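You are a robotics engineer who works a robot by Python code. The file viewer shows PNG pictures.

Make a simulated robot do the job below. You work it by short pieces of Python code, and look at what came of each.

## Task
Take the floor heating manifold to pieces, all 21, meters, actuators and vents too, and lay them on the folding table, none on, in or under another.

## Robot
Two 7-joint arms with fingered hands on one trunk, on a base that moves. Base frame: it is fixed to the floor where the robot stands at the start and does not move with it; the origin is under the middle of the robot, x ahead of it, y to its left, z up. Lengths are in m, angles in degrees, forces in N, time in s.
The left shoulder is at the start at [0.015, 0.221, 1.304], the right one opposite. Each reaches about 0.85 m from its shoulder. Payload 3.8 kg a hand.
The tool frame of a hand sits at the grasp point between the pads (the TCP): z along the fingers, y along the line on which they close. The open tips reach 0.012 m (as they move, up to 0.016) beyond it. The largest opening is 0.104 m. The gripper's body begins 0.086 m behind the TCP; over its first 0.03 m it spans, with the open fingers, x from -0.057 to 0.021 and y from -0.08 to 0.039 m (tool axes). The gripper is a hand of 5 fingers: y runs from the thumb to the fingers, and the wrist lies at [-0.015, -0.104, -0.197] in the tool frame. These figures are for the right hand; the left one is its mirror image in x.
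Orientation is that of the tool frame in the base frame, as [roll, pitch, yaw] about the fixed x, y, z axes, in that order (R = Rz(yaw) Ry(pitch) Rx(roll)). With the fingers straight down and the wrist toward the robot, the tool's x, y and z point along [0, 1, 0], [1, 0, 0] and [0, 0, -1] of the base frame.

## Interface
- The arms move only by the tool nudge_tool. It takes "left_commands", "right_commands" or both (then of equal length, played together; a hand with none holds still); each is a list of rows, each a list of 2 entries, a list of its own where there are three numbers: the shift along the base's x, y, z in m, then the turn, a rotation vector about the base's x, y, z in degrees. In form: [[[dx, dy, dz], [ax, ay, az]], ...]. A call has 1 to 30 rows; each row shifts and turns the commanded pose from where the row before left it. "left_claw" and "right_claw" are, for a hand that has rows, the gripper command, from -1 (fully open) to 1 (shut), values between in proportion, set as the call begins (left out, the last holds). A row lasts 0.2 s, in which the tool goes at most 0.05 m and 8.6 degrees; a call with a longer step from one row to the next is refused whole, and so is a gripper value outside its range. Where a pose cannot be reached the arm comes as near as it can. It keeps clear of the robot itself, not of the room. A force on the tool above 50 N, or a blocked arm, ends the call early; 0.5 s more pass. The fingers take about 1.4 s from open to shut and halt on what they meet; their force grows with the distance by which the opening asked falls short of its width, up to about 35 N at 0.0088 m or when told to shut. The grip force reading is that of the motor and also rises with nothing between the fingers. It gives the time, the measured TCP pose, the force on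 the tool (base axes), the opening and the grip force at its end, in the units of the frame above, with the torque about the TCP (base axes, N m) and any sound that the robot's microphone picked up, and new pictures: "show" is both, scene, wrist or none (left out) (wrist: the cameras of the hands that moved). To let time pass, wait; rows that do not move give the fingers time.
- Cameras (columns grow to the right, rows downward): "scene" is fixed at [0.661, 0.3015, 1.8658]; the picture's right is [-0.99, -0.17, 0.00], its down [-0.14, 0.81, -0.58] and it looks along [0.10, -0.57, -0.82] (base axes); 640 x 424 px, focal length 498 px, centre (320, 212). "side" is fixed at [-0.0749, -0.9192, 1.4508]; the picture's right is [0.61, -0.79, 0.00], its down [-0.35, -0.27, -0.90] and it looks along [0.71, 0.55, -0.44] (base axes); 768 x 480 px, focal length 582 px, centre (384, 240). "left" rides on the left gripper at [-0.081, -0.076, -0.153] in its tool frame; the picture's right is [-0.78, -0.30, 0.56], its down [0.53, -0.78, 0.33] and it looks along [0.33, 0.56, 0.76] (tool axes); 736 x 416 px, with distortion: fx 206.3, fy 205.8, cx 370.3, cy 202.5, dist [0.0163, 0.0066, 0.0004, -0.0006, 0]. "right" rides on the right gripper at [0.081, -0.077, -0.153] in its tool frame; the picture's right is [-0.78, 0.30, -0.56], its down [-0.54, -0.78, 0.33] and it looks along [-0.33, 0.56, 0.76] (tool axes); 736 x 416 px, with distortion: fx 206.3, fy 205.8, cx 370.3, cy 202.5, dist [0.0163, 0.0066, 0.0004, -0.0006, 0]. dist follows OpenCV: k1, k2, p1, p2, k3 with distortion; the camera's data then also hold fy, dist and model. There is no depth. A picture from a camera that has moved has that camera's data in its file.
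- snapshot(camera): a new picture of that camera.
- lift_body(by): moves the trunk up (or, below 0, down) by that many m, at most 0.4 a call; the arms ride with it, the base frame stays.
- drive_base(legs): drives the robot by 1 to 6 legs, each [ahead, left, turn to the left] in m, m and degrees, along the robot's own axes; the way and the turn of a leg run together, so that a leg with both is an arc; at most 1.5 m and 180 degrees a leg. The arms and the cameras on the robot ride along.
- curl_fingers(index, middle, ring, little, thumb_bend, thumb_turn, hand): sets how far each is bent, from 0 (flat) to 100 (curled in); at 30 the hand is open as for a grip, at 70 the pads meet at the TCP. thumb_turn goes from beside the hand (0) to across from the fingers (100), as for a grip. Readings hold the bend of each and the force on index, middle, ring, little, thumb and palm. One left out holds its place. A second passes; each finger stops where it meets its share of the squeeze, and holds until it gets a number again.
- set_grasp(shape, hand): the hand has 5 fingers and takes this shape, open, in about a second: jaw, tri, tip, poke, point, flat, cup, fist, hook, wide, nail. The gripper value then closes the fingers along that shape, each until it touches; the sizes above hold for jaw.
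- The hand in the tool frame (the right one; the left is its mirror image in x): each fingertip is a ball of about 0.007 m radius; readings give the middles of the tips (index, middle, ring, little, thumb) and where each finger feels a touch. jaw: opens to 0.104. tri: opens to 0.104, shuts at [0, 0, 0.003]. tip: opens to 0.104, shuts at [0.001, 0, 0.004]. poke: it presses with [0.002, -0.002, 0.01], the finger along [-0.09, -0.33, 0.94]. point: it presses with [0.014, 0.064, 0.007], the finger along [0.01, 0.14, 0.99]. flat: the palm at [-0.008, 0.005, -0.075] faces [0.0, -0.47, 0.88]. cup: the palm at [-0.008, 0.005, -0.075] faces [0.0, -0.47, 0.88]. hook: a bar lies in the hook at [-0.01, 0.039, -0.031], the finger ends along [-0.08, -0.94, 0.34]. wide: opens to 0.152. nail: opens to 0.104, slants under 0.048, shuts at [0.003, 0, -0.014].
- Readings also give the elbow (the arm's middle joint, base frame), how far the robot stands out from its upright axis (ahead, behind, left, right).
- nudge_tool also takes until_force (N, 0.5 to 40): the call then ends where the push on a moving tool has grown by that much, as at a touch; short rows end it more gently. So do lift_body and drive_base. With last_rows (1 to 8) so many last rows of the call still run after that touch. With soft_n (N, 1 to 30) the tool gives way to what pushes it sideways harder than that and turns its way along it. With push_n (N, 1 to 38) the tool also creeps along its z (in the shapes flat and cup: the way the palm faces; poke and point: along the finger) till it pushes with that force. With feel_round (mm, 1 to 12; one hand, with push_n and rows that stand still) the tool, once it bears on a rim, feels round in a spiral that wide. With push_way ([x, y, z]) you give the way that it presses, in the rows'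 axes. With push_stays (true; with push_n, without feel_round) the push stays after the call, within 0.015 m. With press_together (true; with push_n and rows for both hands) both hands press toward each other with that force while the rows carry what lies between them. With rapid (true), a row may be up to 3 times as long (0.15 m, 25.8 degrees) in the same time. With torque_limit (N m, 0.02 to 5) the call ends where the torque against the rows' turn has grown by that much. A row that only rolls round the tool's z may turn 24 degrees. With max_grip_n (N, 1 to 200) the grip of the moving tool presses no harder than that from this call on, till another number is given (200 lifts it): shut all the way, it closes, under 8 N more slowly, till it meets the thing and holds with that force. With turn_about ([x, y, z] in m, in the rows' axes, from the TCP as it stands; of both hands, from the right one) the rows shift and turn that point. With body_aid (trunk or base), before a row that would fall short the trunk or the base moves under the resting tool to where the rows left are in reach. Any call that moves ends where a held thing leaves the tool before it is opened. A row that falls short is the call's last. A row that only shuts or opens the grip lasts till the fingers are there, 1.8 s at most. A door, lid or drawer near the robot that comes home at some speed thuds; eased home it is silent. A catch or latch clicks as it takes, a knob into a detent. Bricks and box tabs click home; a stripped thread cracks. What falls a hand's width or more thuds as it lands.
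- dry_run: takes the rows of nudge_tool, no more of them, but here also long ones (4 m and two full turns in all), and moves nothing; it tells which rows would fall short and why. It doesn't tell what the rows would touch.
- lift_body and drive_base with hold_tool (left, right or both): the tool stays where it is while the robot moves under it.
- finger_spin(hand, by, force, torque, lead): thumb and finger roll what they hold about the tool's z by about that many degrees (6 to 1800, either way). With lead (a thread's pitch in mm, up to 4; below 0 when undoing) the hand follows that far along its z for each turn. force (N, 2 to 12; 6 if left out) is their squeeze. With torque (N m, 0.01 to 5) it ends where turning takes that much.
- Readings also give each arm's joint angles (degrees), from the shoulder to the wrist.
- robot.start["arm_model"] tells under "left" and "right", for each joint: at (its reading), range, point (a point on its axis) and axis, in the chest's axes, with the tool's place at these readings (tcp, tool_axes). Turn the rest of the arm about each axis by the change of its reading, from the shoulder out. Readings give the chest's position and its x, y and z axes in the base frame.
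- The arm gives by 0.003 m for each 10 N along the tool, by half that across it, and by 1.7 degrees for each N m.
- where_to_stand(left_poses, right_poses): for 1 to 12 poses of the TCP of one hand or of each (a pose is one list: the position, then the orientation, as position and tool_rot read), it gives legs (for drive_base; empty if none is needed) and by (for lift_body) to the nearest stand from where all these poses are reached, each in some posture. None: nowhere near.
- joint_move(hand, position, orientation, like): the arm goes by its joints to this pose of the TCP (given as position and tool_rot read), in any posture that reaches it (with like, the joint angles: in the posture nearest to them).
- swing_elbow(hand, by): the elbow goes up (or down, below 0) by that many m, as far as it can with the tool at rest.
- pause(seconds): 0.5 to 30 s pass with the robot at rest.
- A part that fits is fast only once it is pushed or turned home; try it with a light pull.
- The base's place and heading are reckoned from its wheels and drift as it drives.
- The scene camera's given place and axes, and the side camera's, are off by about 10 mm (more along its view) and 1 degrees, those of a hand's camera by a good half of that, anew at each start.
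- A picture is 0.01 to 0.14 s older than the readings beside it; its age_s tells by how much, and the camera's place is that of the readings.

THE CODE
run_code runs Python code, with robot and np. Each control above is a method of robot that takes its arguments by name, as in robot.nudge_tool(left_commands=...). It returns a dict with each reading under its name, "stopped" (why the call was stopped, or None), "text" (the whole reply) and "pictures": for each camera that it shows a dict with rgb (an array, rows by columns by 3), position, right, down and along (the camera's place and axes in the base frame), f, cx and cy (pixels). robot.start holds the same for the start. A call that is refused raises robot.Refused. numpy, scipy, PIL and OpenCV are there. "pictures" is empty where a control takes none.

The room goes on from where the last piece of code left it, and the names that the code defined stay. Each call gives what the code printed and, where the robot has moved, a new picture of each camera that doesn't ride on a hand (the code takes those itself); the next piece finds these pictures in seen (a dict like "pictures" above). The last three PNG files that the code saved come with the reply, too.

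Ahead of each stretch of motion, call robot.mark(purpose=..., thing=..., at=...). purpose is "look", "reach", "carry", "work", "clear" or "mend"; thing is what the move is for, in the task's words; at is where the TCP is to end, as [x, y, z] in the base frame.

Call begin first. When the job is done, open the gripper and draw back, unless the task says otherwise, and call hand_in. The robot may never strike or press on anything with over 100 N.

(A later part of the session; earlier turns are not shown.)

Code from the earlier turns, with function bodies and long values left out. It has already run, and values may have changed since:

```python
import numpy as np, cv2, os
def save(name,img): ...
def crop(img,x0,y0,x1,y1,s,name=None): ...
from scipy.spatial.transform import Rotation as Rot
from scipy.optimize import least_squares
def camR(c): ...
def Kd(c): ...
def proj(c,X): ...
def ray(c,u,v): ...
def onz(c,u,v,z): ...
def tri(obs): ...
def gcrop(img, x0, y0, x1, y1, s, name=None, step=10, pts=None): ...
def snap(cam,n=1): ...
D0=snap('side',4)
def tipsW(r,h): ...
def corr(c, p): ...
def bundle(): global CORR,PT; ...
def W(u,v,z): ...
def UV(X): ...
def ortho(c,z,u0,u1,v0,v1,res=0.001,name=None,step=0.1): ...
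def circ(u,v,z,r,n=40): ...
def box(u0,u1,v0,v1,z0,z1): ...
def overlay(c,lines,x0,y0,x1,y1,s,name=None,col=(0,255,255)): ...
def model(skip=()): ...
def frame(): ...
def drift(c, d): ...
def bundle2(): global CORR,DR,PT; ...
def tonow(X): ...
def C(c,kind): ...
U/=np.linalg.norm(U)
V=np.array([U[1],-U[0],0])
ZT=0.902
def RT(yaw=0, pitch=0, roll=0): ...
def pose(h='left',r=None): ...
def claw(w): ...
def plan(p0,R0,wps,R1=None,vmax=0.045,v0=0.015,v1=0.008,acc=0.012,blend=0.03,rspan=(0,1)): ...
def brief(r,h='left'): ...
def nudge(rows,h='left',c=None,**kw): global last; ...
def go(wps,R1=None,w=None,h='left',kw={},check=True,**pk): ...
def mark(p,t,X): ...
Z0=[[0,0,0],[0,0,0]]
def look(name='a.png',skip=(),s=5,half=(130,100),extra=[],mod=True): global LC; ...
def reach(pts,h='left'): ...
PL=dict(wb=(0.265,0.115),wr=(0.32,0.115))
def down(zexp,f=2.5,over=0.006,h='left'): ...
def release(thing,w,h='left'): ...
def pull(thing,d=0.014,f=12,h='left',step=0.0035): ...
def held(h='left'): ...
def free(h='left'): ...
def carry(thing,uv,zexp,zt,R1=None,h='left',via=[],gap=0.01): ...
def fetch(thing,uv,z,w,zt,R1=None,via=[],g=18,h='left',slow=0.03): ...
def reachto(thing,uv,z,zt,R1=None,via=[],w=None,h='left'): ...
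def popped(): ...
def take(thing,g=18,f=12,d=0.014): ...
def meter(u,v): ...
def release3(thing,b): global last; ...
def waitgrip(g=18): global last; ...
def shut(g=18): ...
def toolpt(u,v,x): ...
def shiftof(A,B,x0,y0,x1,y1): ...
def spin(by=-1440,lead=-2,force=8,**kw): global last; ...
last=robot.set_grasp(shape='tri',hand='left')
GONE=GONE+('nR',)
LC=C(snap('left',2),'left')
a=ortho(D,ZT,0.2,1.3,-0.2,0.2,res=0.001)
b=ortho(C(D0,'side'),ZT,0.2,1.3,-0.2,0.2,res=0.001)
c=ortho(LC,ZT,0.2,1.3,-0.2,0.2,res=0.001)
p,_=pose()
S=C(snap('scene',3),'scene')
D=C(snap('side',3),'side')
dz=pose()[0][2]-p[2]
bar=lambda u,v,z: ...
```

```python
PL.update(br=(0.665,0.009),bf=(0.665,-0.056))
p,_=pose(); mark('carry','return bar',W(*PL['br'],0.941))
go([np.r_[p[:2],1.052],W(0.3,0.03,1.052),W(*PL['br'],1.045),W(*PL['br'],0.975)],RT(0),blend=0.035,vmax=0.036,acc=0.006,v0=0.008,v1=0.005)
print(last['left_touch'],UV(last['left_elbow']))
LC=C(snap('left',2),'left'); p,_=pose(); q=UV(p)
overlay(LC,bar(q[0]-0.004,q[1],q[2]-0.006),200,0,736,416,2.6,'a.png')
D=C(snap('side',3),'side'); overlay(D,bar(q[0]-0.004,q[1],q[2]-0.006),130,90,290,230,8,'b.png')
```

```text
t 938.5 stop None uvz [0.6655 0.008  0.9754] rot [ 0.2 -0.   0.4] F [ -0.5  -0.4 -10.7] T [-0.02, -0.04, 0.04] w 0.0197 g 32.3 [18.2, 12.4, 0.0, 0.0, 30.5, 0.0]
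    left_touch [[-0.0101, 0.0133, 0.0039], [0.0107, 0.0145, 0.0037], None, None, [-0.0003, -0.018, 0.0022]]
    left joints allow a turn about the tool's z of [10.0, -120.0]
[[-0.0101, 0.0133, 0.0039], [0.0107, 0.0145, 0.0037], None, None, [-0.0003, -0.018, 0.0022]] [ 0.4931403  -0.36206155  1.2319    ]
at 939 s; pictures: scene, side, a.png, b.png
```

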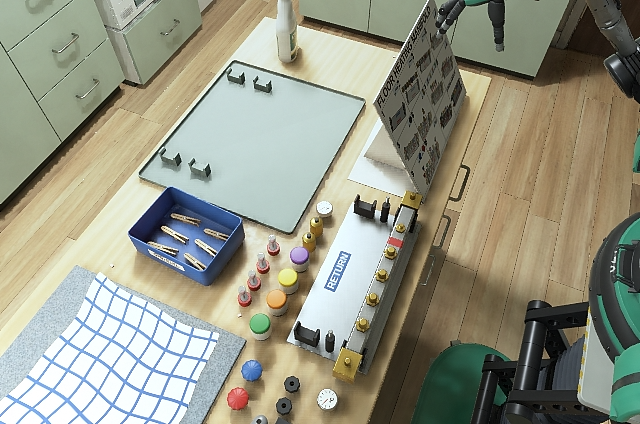

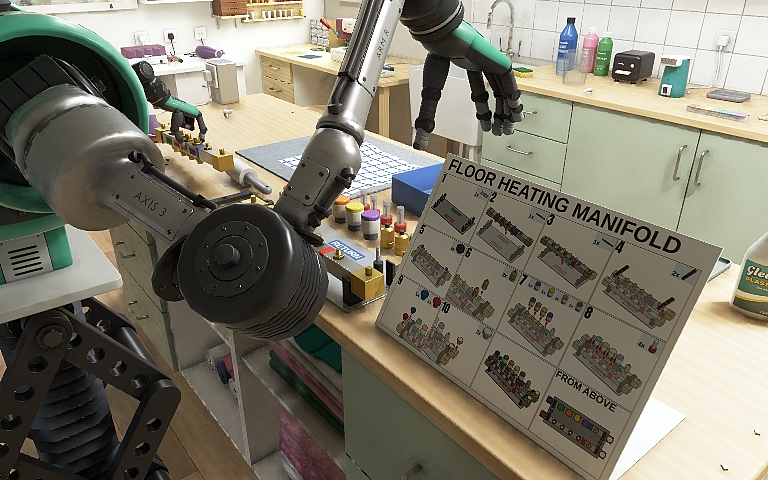

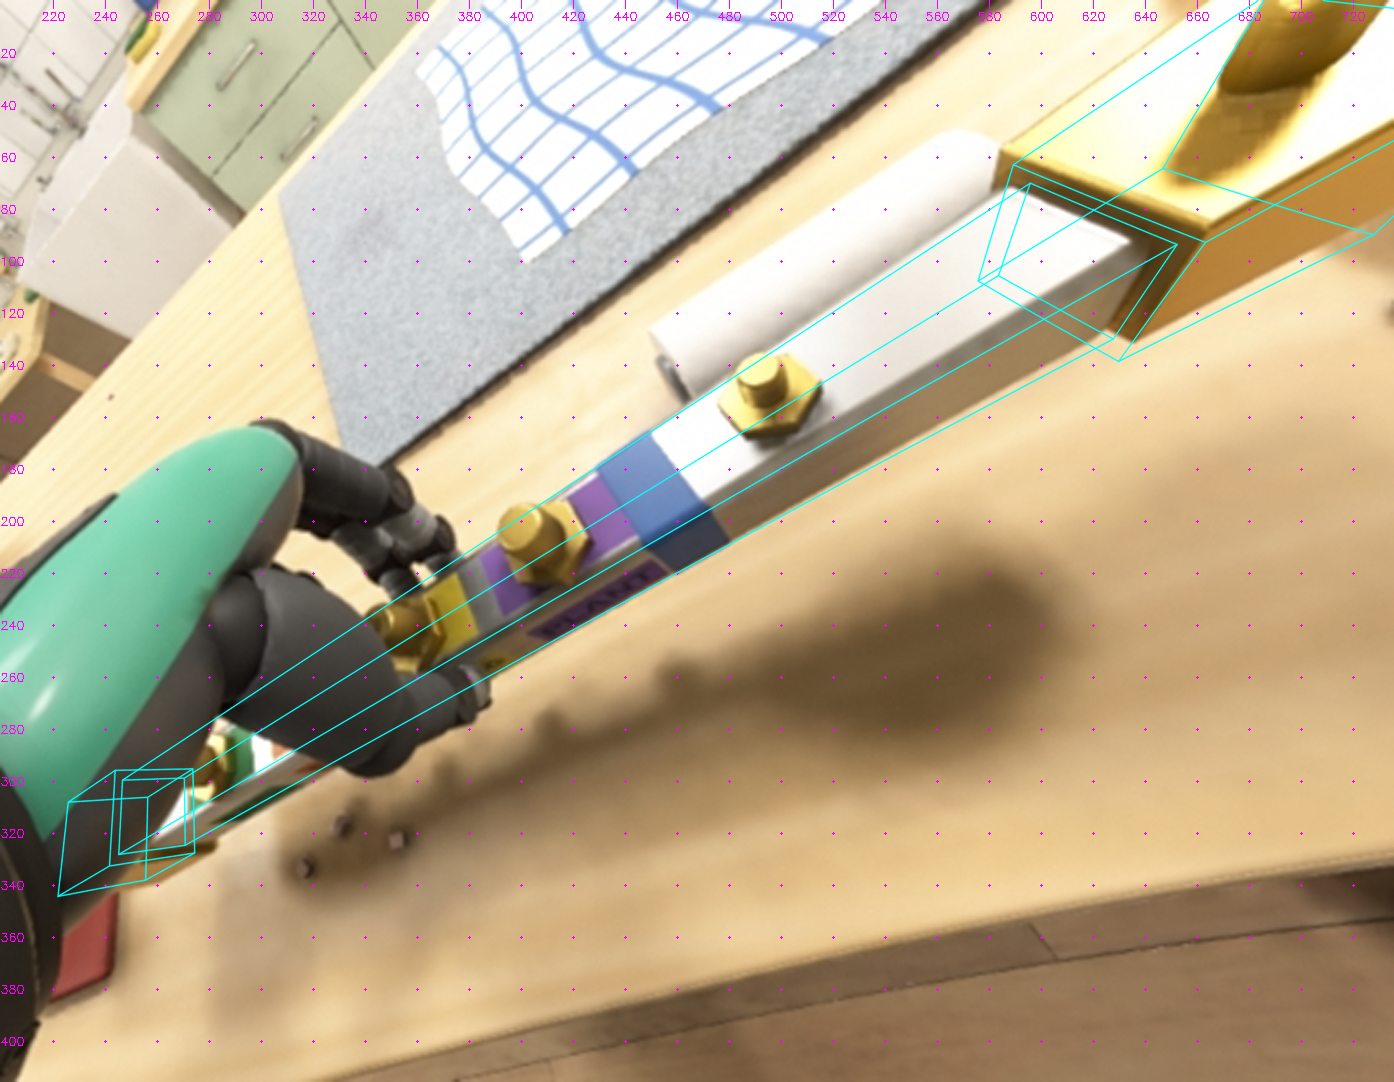

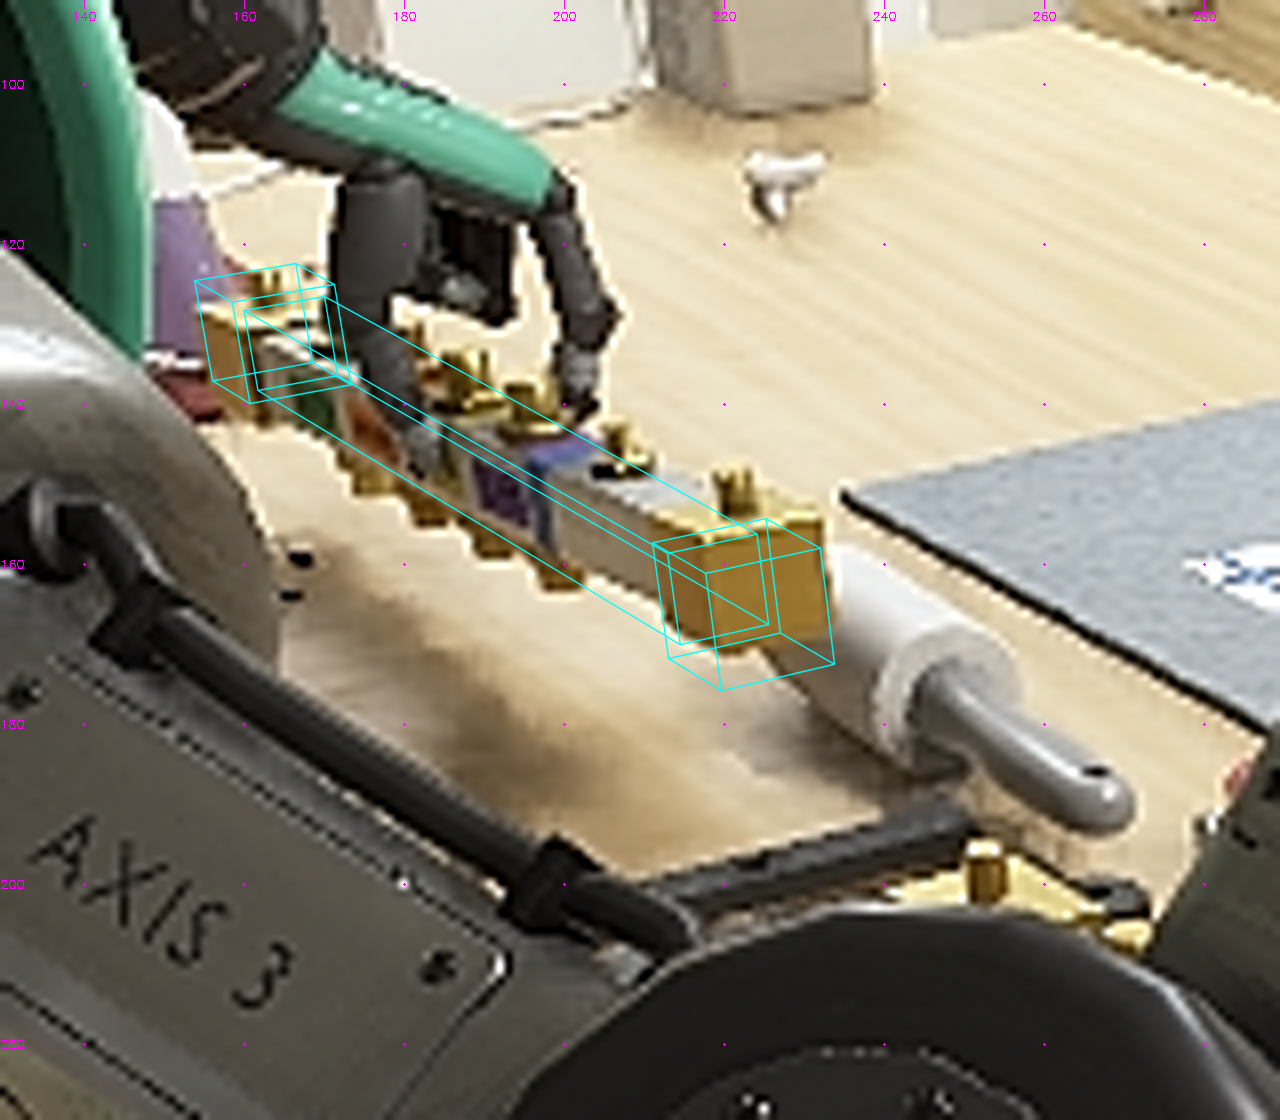

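```python
print('edge',[UV(onz(LC,*q,ZT)).round(3) for q in[(700,330),(560,356),(400,396)]],'crumbs',[UV(onz(LC,*q,ZT+0.002)).round(3) for q in[(331,317),(353,322.5),(317,333.5)]])
print('corner',UV(tri([(LC,(665,86)),(D,(211.5,154))])[0]).round(4))
go([W(*PL['br'],0.95)],RT(0,roll=2.0),vmax=0.012,v0=0.006,v1=0.004)
nudge([[[0,0,-0.003],[0,0,0]]]*6,until_force=9)
last=robot.pause(seconds=0.5); brief(last)
LC=C(snap('left',2),'left'); p,_=pose(); q=UV(p)
overlay(LC,bar(q[0]-0.004,q[1],0.934),200,0,736,416,2.6,'a.png')
D=C(snap('side',3),'side'); overlay(D,bar(q[0]-0.004,q[1],0.934),130,90,290,230,8,'b.png')
```

```text
edge [array([ 0.52 , -0.109,  0.902]), array([ 0.588, -0.109,  0.902]), array([ 0.726, -0.108,  0.902])] crumbs [array([ 0.792, -0.019,  0.904]), array([ 0.76 , -0.036,  0.904]), array([ 0.82 , -0.03 ,  0.904])]
corner [ 0.484  -0.0096  0.9952]
t 939.6 stop None uvz [0.6647 0.0106 0.9502] rot [ 1.9 -0.6 -0.1] F [  0.5   1.1 -10.1] T [-0.01, -0.02, -0.01] w 0.0195 g 32.3 [18.1, 12.4, 0.0, 0.0, 30.5, 0.1]
    left_touch [[-0.0092, 0.0139, 0.0044], [0.0099, 0.0142, 0.0048], None, None, [-0.0007, -0.0179, 0.0029]]
    left joints allow a turn about the tool's z of [10.0, -110.0]
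t 941.2 stop stopped in row 6 (left hand): the force on the tool changed by as much as was asked; the commanded pose now lies on the row's line, as far along as the tool got uvz [0.6654 0.011  0.9442] rot [ 2.  -0.6 -0. ] F [-0.3  1.3 -5.7] T [0.0, -0.05, 0.04] w 0.0195 g 32.2 [17.7, 13.8, 0.0, 0.0, 30.3, 0.0]
    left_touch [[-0.0099, 0.0146, 0.0042], [0.0064, 0.0141, 0.0043], None, None, [-0.0004, -0.0184, 0.003]]
    left joints allow a turn about the tool's z of [10.0, -110.0]
    stopped in row 6 (left hand) the force on the tool changed by as much as was asked; the commanded pose now lies on the row's line, as far along as the tool got
t 941.8 stop None uvz [0.6655 0.011  0.9442] rot [ 2.  -0.7 -0. ] F [ 0.6 -0.2 -6.8] T [0.02, -0.04, 0.0] w 0.0195 g 32.4 [17.5, 13.6, 0.0, 0.0, 30.7, 0.0]
    left_mean force [0.66, -0.25, -6.07]
    left_touch [[-0.0101, 0.0125, 0.0038], [0.0064, 0.0134, 0.0042], None, None, [0.0, -0.0188, 0.0032]]
    right_mean force [0.02, 0.02, 0.05]
at 942 s; pictures: scene, side, a.png, b.png
```

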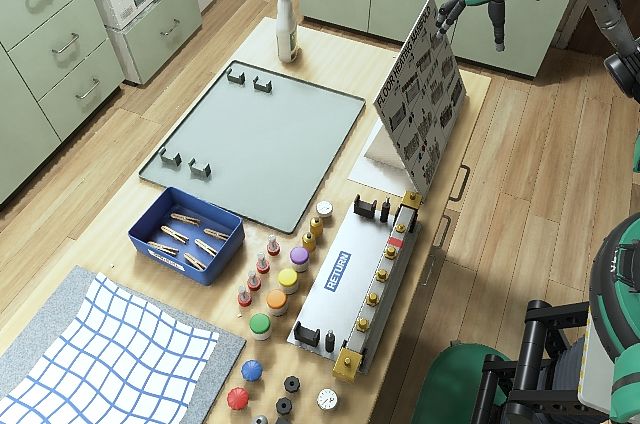

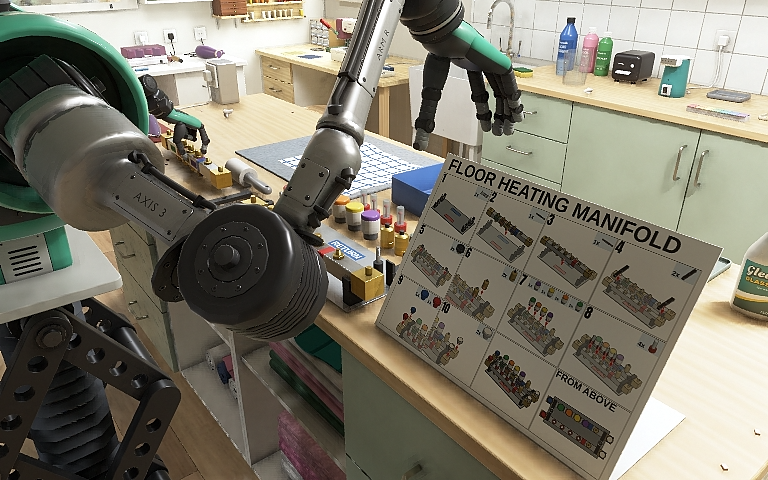

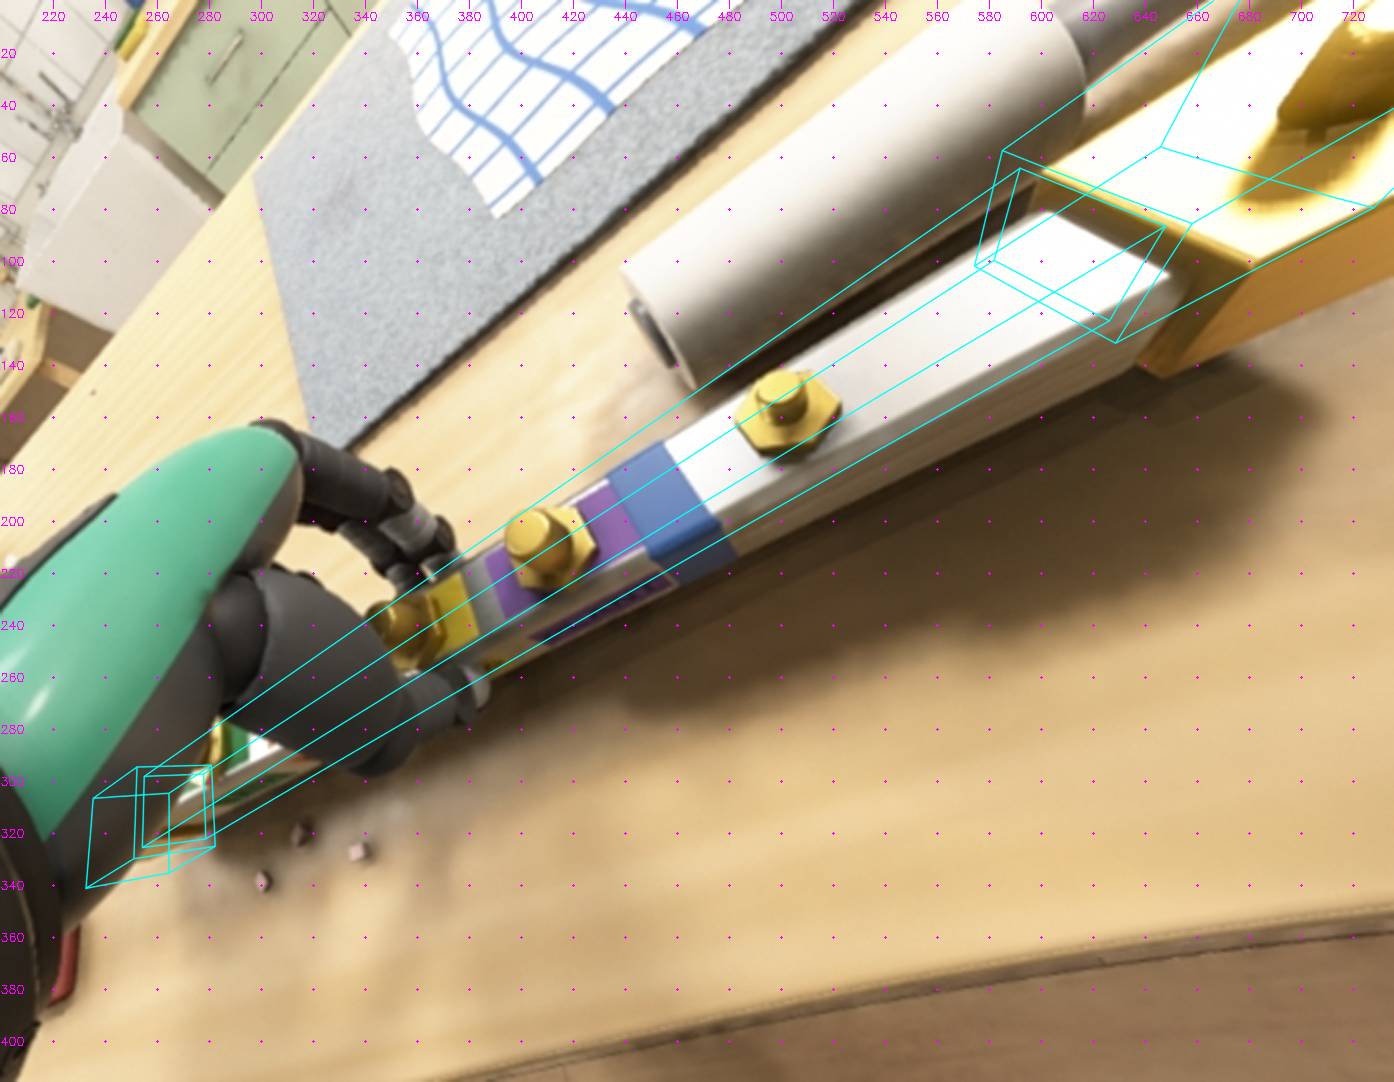

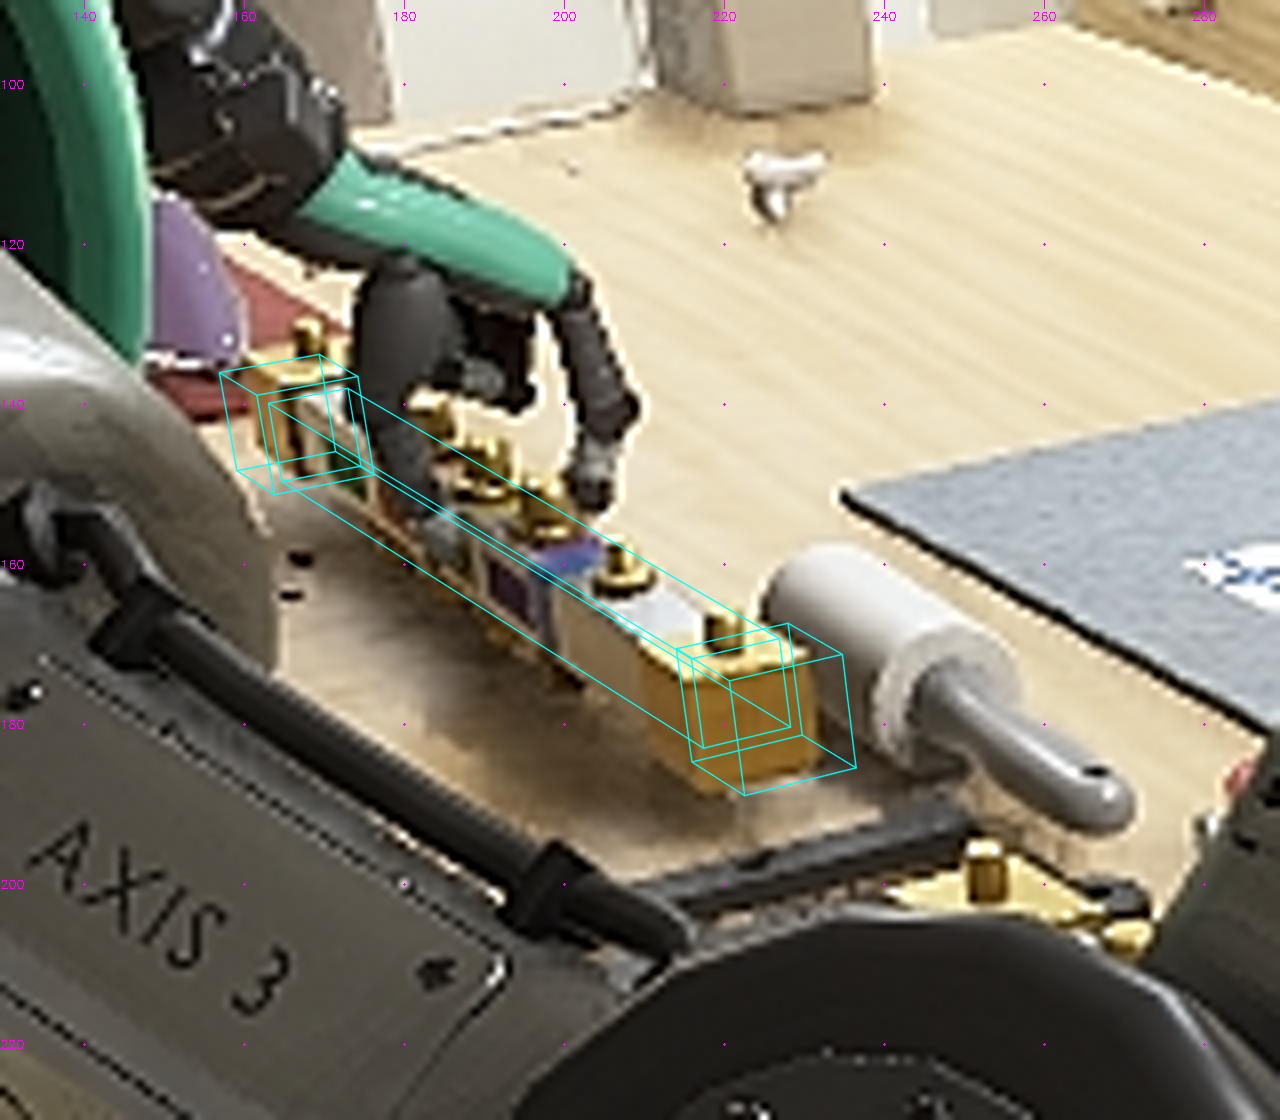

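```python
print('roller',shiftof(D0['rgb'],D['rgb'],232,157,260,186))
gcrop(D['rgb'],150,120,240,195,14,'a.png',step=5)
gcrop(LC['rgb'],560,20,736,170,7,'b.png')
def fitbar(obs,x0):
    def res(x):
        Rb=Rot.from_rotvec(x[3:]); r=[]
        for c,m,uv in obs:
            m=np.array(m); X=W(*x[:3])+Rb.apply(m[0]*U+m[1]*V+[0,0,m[2]]); r+=list(proj(c,X)[0]-uv)
        return r
    s=least_squares(res,np.r_[x0,0,0,0]); rv=np.degrees(s.x[3:])
    print('centre',s.x[:3].round(4),'about U,V,z',np.round([rv@U,rv@V,rv[2]],1),'res',np.round(s.fun,1)); return s.x
h=0.019
xb=fitbar([(LC,(-0.179,-h,h),(683,100)),(LC,(-0.179,h,h),(600,65.5)),(LC,(-0.179,-h,-h),(647,145)),(D,(-0.179,-h,h),(209,171)),(D,(-0.217,-h,h),(214.5,174.5)),(D,(-0.217,h,h),(230.5,171)),(D,(-0.217,-h,-h),(216.5,189)),(D,(0.217,-h,h),(160,135.5))],[0.66,0.01,0.935])
```

```text
roller (0.02, 0.02, 0.98)
centre [0.6636 0.0067 0.9341] about U,V,z [ 1.4 -0.5 -2.7] res [-1.4 -0.8  1.9  0.1 -0.   0.4 -0.2 -0.6  0.1 -0.1 -1.3  0.6 -0.2 -0.1
 -1.3  0.4]
at 942 s; pictures: a.png, b.png
```

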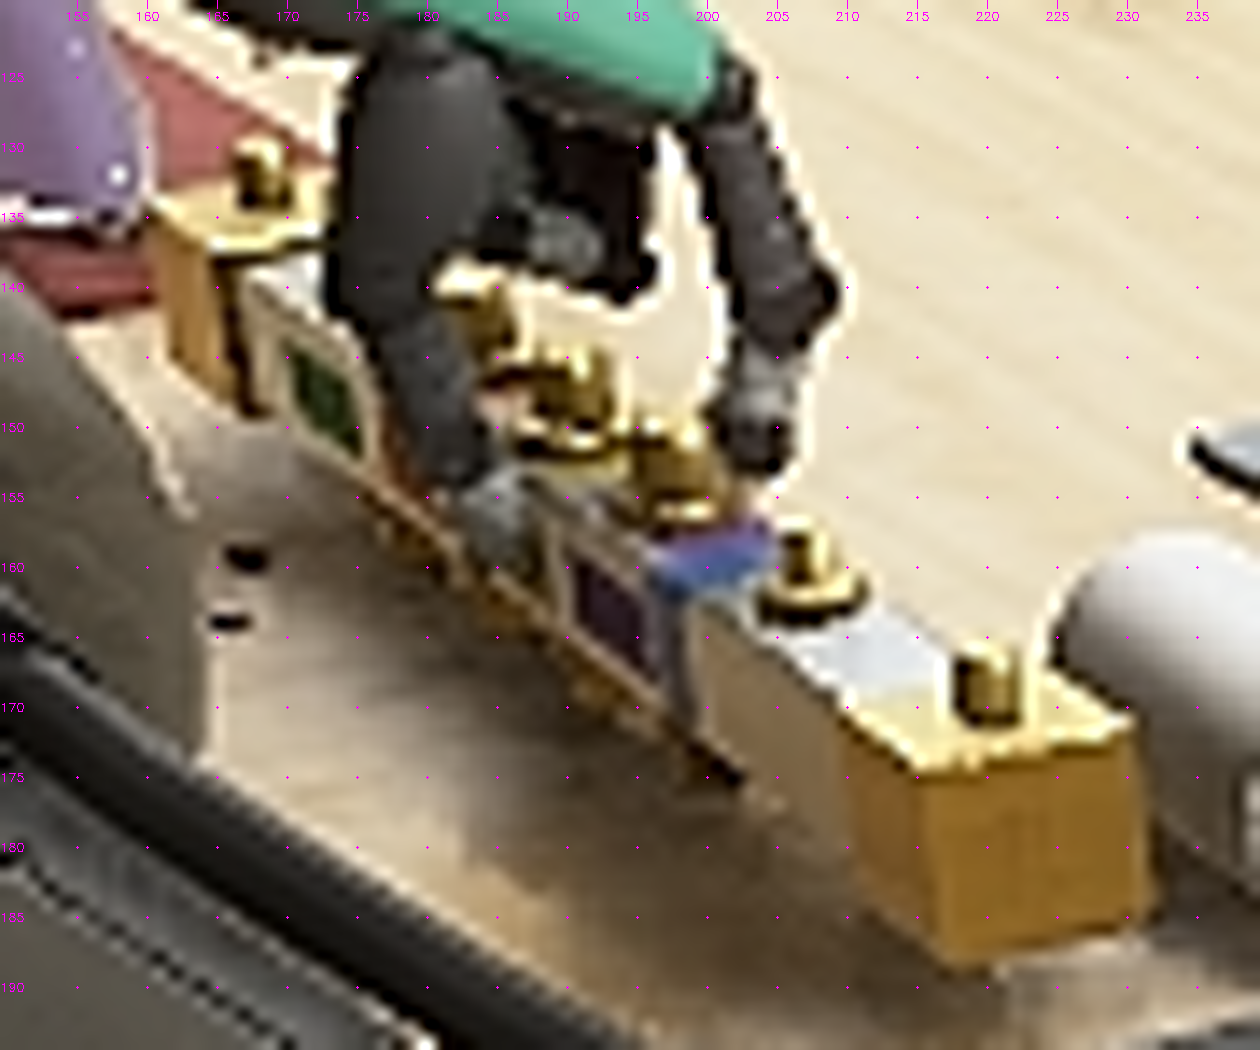

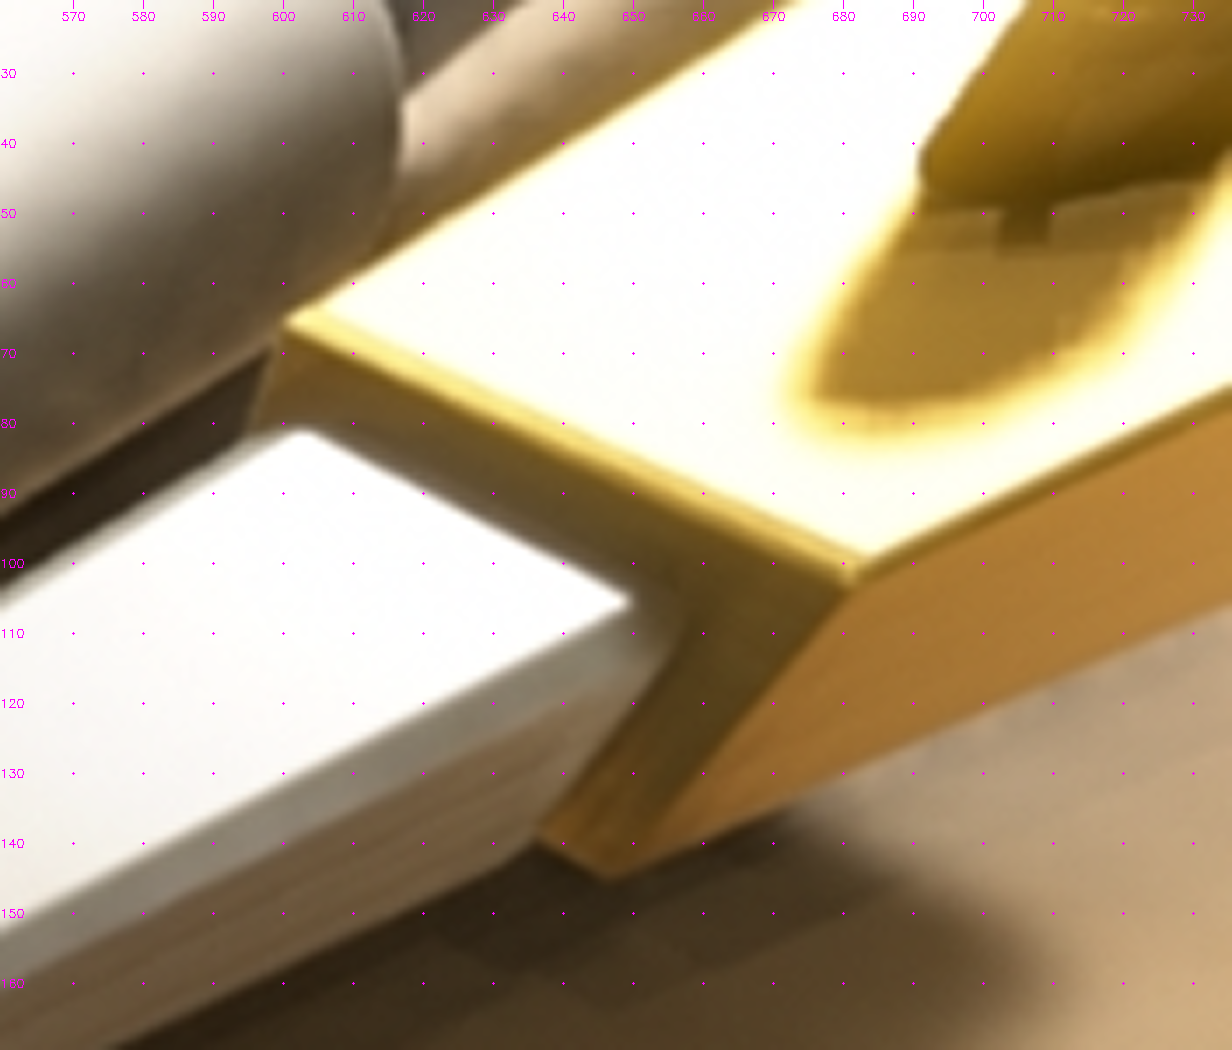

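```python
p,_=pose(); mark('carry','return bar',p+[0,0,-0.002])
nudge([[[0,0,-0.001],[0,0,0]],[[0,0,-0.001],[0,0,0]],Z0,Z0,Z0])
look('a.png',skip=GONE,mod=False,half=(330,200),s=2)
```

```text
t 942.8 stop None uvz [0.6658 0.011  0.944 ] rot [ 2.  -0.7 -0. ] F [ 0.8  1.6 -2. ] T [0.0, -0.04, -0.05] w 0.0195 g 32.3 [18.0, 14.4, 0.0, 0.1, 30.3, 0.0]
    left_mean force [1.29, 0.15, -2.09]
    left_touch [[-0.0104, 0.0137, 0.004], [0.0068, 0.014, 0.0045], None, None, [-0.0012, -0.0183, 0.003]]
    right_mean force [-0.04, 0.09, 0.14]
    left joints allow a turn about the tool's z of [10.0, -110.0]
at 943 s; pictures: scene, side, a.png
```

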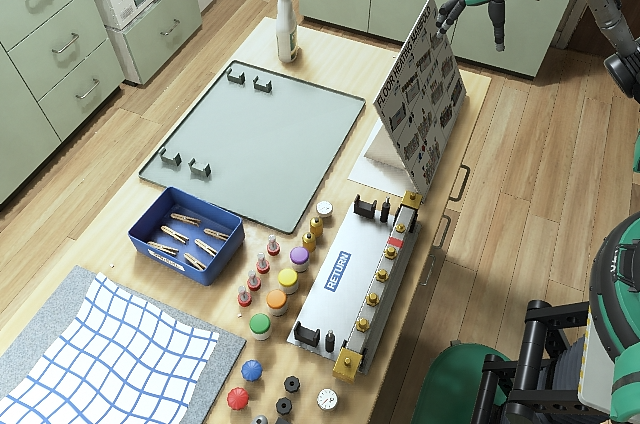

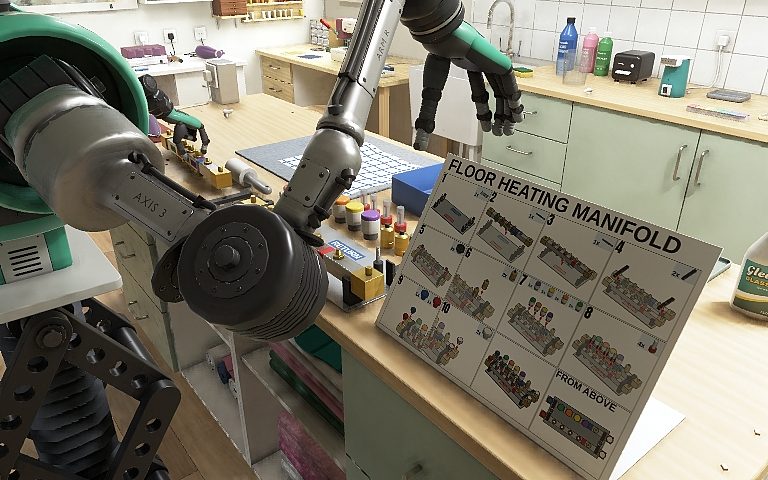

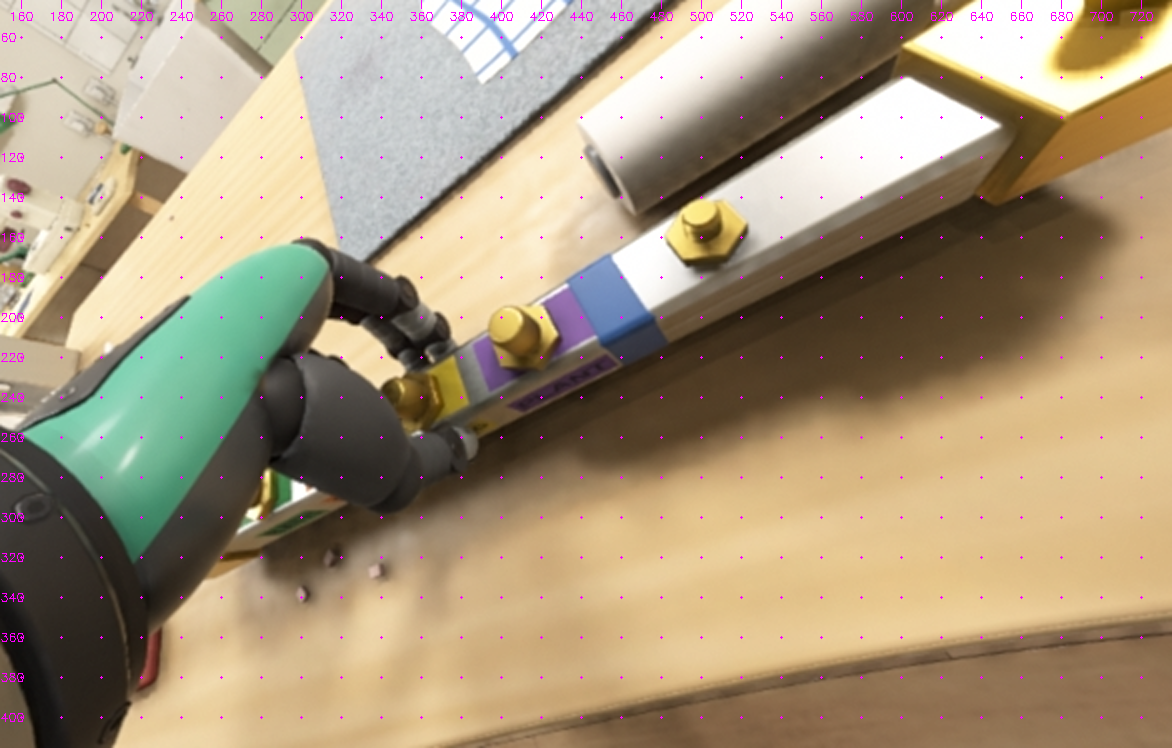

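```python
nudge([[[0,0,-0.0007],[0,0,0]]])
A_=snap('left',3)
p,_=pose(); mark('clear','return bar',p+[0,0,0.09])
nudge([Z0,Z0,Z0,Z0,Z0,Z0],c=claw(0.040))
print(last['left_fingertips'],last['left_bend'])
B_=snap('left',3)
look('a.png',skip=GONE,mod=False,half=(330,200),s=2)
print(shiftof(A_['rgb'],B_['rgb'],480,130,530,180) if True else None)
```

```text
t 943.1 stop None uvz [0.6658 0.011  0.944 ] rot [ 2.  -0.7 -0. ] F [ 1.3  2.9 -1.1] T [0.0, -0.02, -0.07] w 0.0195 g 31.7 [18.0, 14.3, 0.0, 0.0, 30.3, 0.0]
    left_touch [[-0.0104, 0.0142, 0.0042], [0.0064, 0.0141, 0.0041], None, None, [-0.0009, -0.0184, 0.0028]]
    left joints allow a turn about the tool's z of [10.0, -110.0]
t 947.3 stop None uvz [0.6655 0.0091 0.9426] rot [ 2.  -0.3 -0.3] F [0.  0.  0.5] T [-0.05, 0.03, 0.0] w 0.0407 g 0.1 [0.1, 0.1, 0.0, 0.0, 0.0, 0.0]
    left_mean force [0.09, -0.12, -0.89]
    right_mean force [0.03, -0.08, 0.13]
    left joints allow a turn about the tool's z of [10.0, -110.0]
[[-0.0092, 0.0265, 0.004], [0.0098, 0.0276, 0.0039], [0.0254, -0.0072, -0.0569], [0.0363, -0.0074, -0.0624], [-0.0002, -0.0282, 0.0032]] [55.0, 54.0, 95.0, 96.0, 54.0, 100.0]
(np.int64(-6), np.int64(-6), np.float32(0.5991979))
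at 947 s; pictures: scene, side, a.png
```

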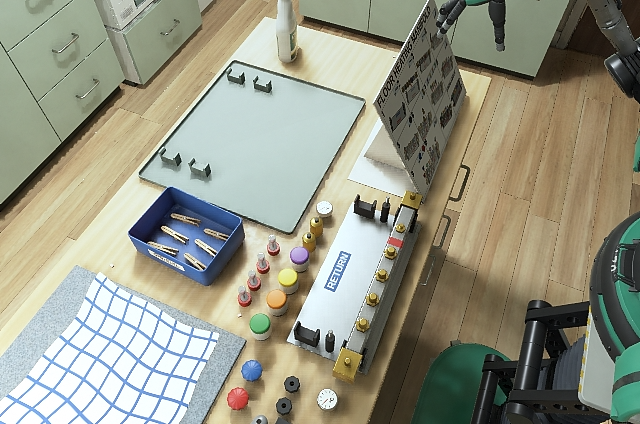

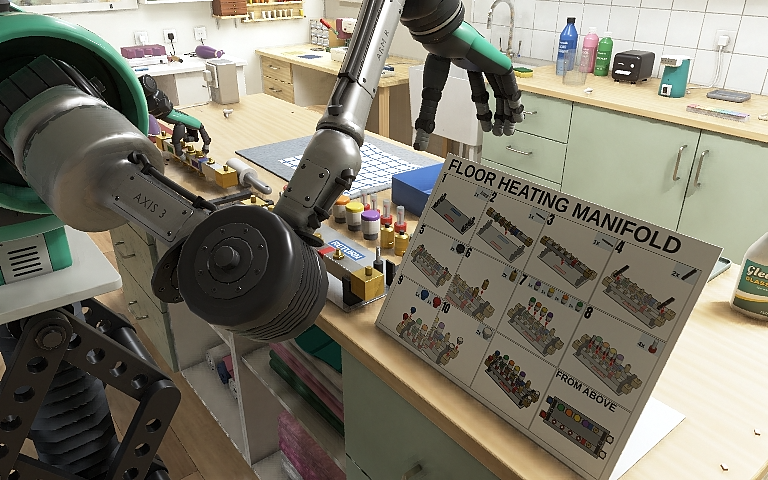

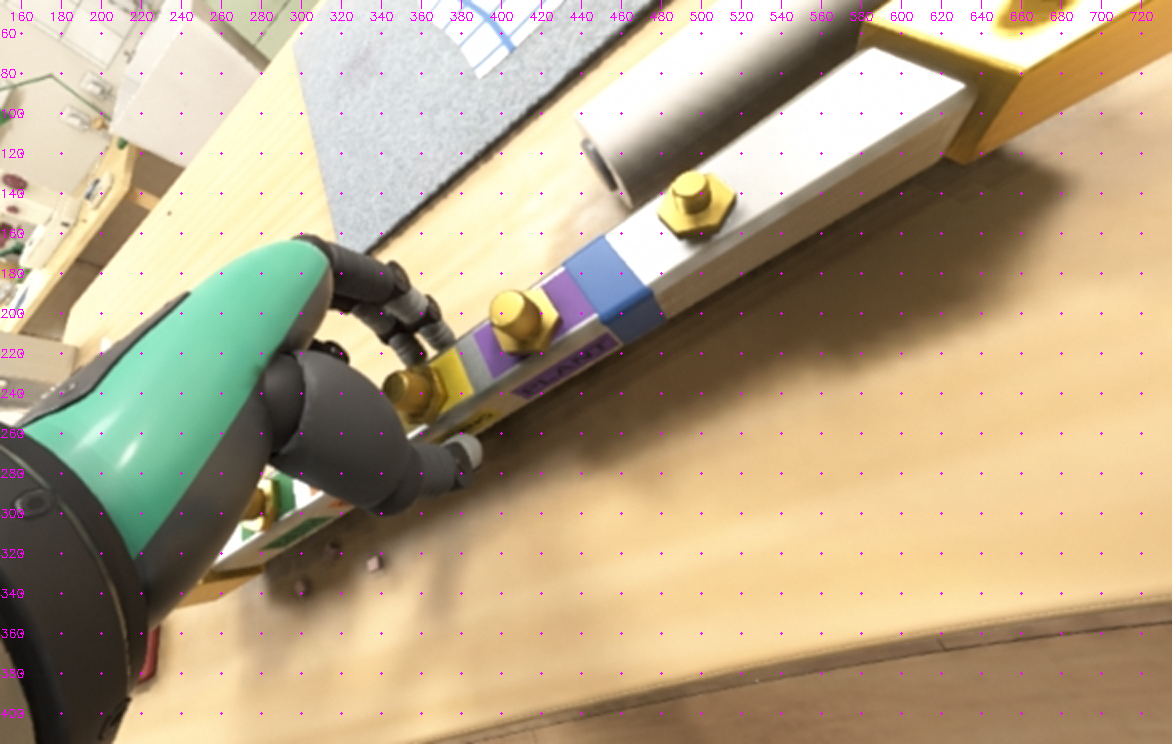

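```python
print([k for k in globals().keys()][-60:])
try: print([(m,uv) for c,m,uv in obs])
except Exception as e: print(e)
L1=C(snap('left',3),'left'); D1=C(snap('side',3),'side')
overlay(L1,bar(0.6636,0.0067,0.934),400,0,736,260,3.5,'a.png')
overlay(D1,bar(0.6636,0.0067,0.934),140,110,290,210,8,'b.png')
```

```text
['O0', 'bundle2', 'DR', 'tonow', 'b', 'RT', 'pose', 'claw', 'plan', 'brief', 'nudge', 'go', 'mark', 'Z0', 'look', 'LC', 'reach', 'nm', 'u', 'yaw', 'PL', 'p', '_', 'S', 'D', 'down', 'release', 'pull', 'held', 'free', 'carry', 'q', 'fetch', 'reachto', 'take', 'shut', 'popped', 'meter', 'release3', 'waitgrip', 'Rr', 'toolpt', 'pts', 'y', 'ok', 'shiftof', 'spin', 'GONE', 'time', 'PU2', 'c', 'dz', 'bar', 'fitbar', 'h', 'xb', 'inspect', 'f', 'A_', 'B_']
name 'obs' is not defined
at 947 s; pictures: a.png, b.png
```

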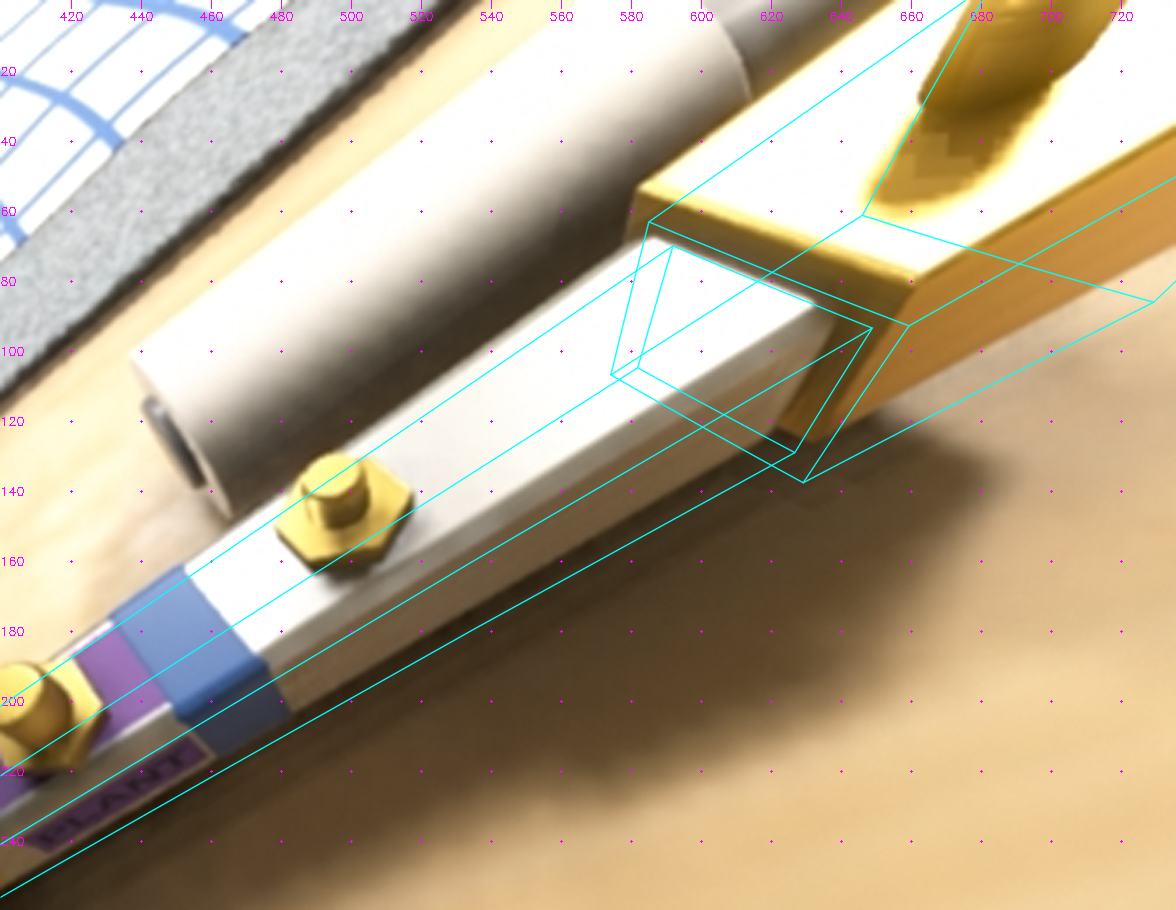

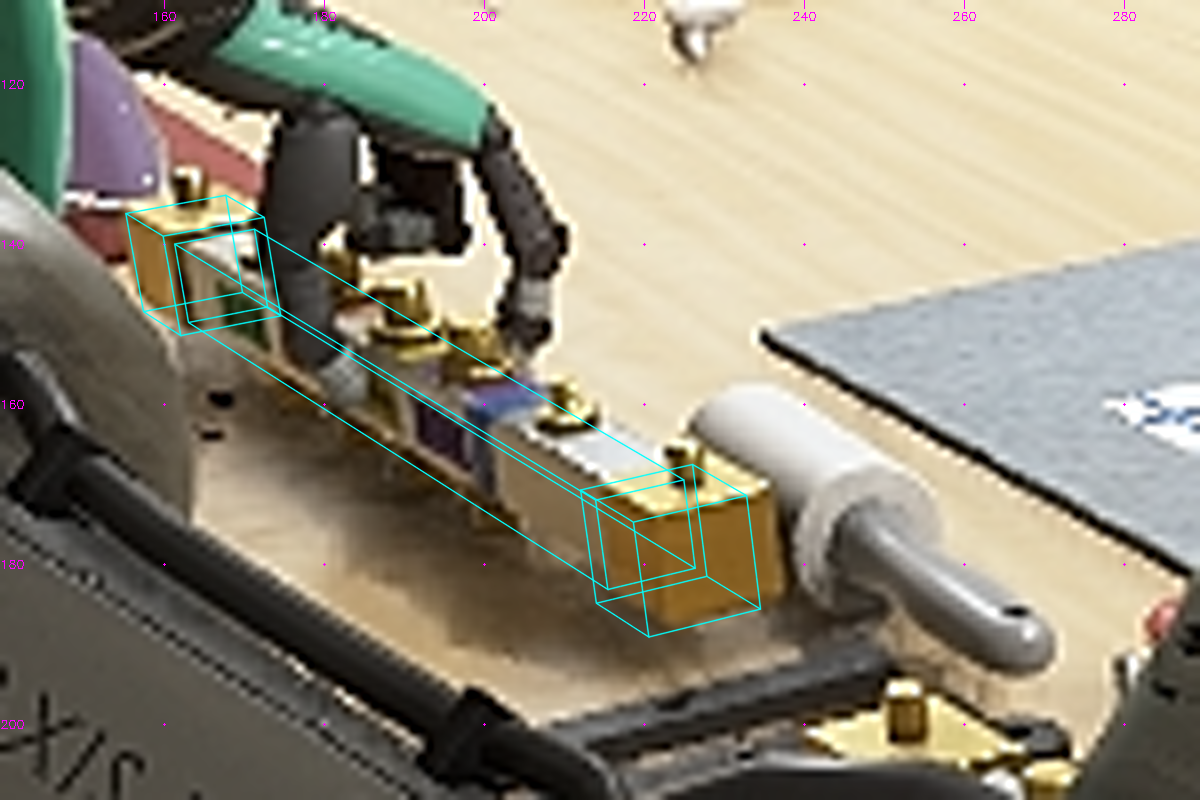

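```python
im0=D0['rgb'] if isinstance(D0,dict) else D0
a=gcrop(im0,200,140,290,210,6); b=gcrop(D1['rgb'],200,140,290,210,6)
save('a.png',np.hstack([a,b]))
print(shiftof(im0,D1['rgb'],243,168,274,196))
obs=[(L1,(-0.179,0.019,0.019),(582,53)),(L1,(-0.179,-0.019,0.019),(661,79)),(L1,(-0.179,-0.019,-0.019),(630,127)),
(D1,(-0.217,0.019,0.019),(235.8,169.8)),(D1,(-0.217,-0.019,0.019),(221,173.3)),(D1,(-0.217,0.019,-0.019),(237.5,184)),(D1,(0.217,-0.019,0.019),(155.2,136)),(D1,(0.179,-0.019,0.019),(160,139))]
xb=fitbar(obs,[0.664,0.01,0.934])
```

```text
(-0.06, -0.01, 0.87)
centre [0.6609 0.0079 0.9358] about U,V,z [ 0.5 -0.3  1. ] res [ 1.3 -0.2 -1.2 -0.4  0.1  0.1 -0.9  0.3 -0.1  0.  -0.9  0.4 -0.6  0.3
 -0.5 -0. ]
at 947 s; pictures: a.png
```

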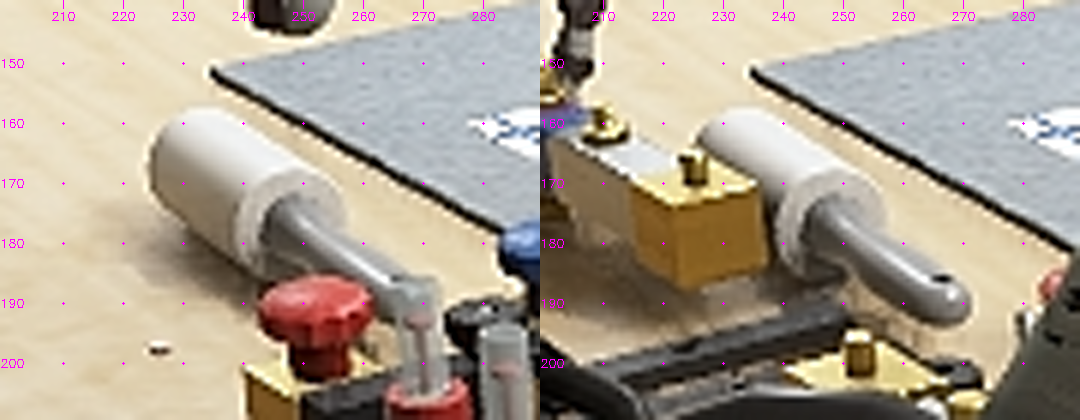

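```python
p,_=pose(); mark('clear','return bar',np.r_[p[:2],1.045])
GONE2=GONE
reachto('flow bar',(0.0085,-0.048),0.975,1.045,RT(),w=0.048)
look('a.png',skip=GONE,mod=False,half=(200,150),s=3,extra=bar(0,-0.048,0.951))
```

```text
t 952.1 stop None uvz [ 0.008  -0.0482  0.972 ] rot [-0.2 -0.3  0.3] F [-0.4 -0.9  0.6] T [0.0, -0.02, 0.02] w 0.0468 g 0.1 [0.0, 0.1, 0.1, 0.1, 0.1, 0.0]
    left joints allow a turn about the tool's z of [230.0, -100.0]
at 952 s; pictures: scene, side, a.png
```

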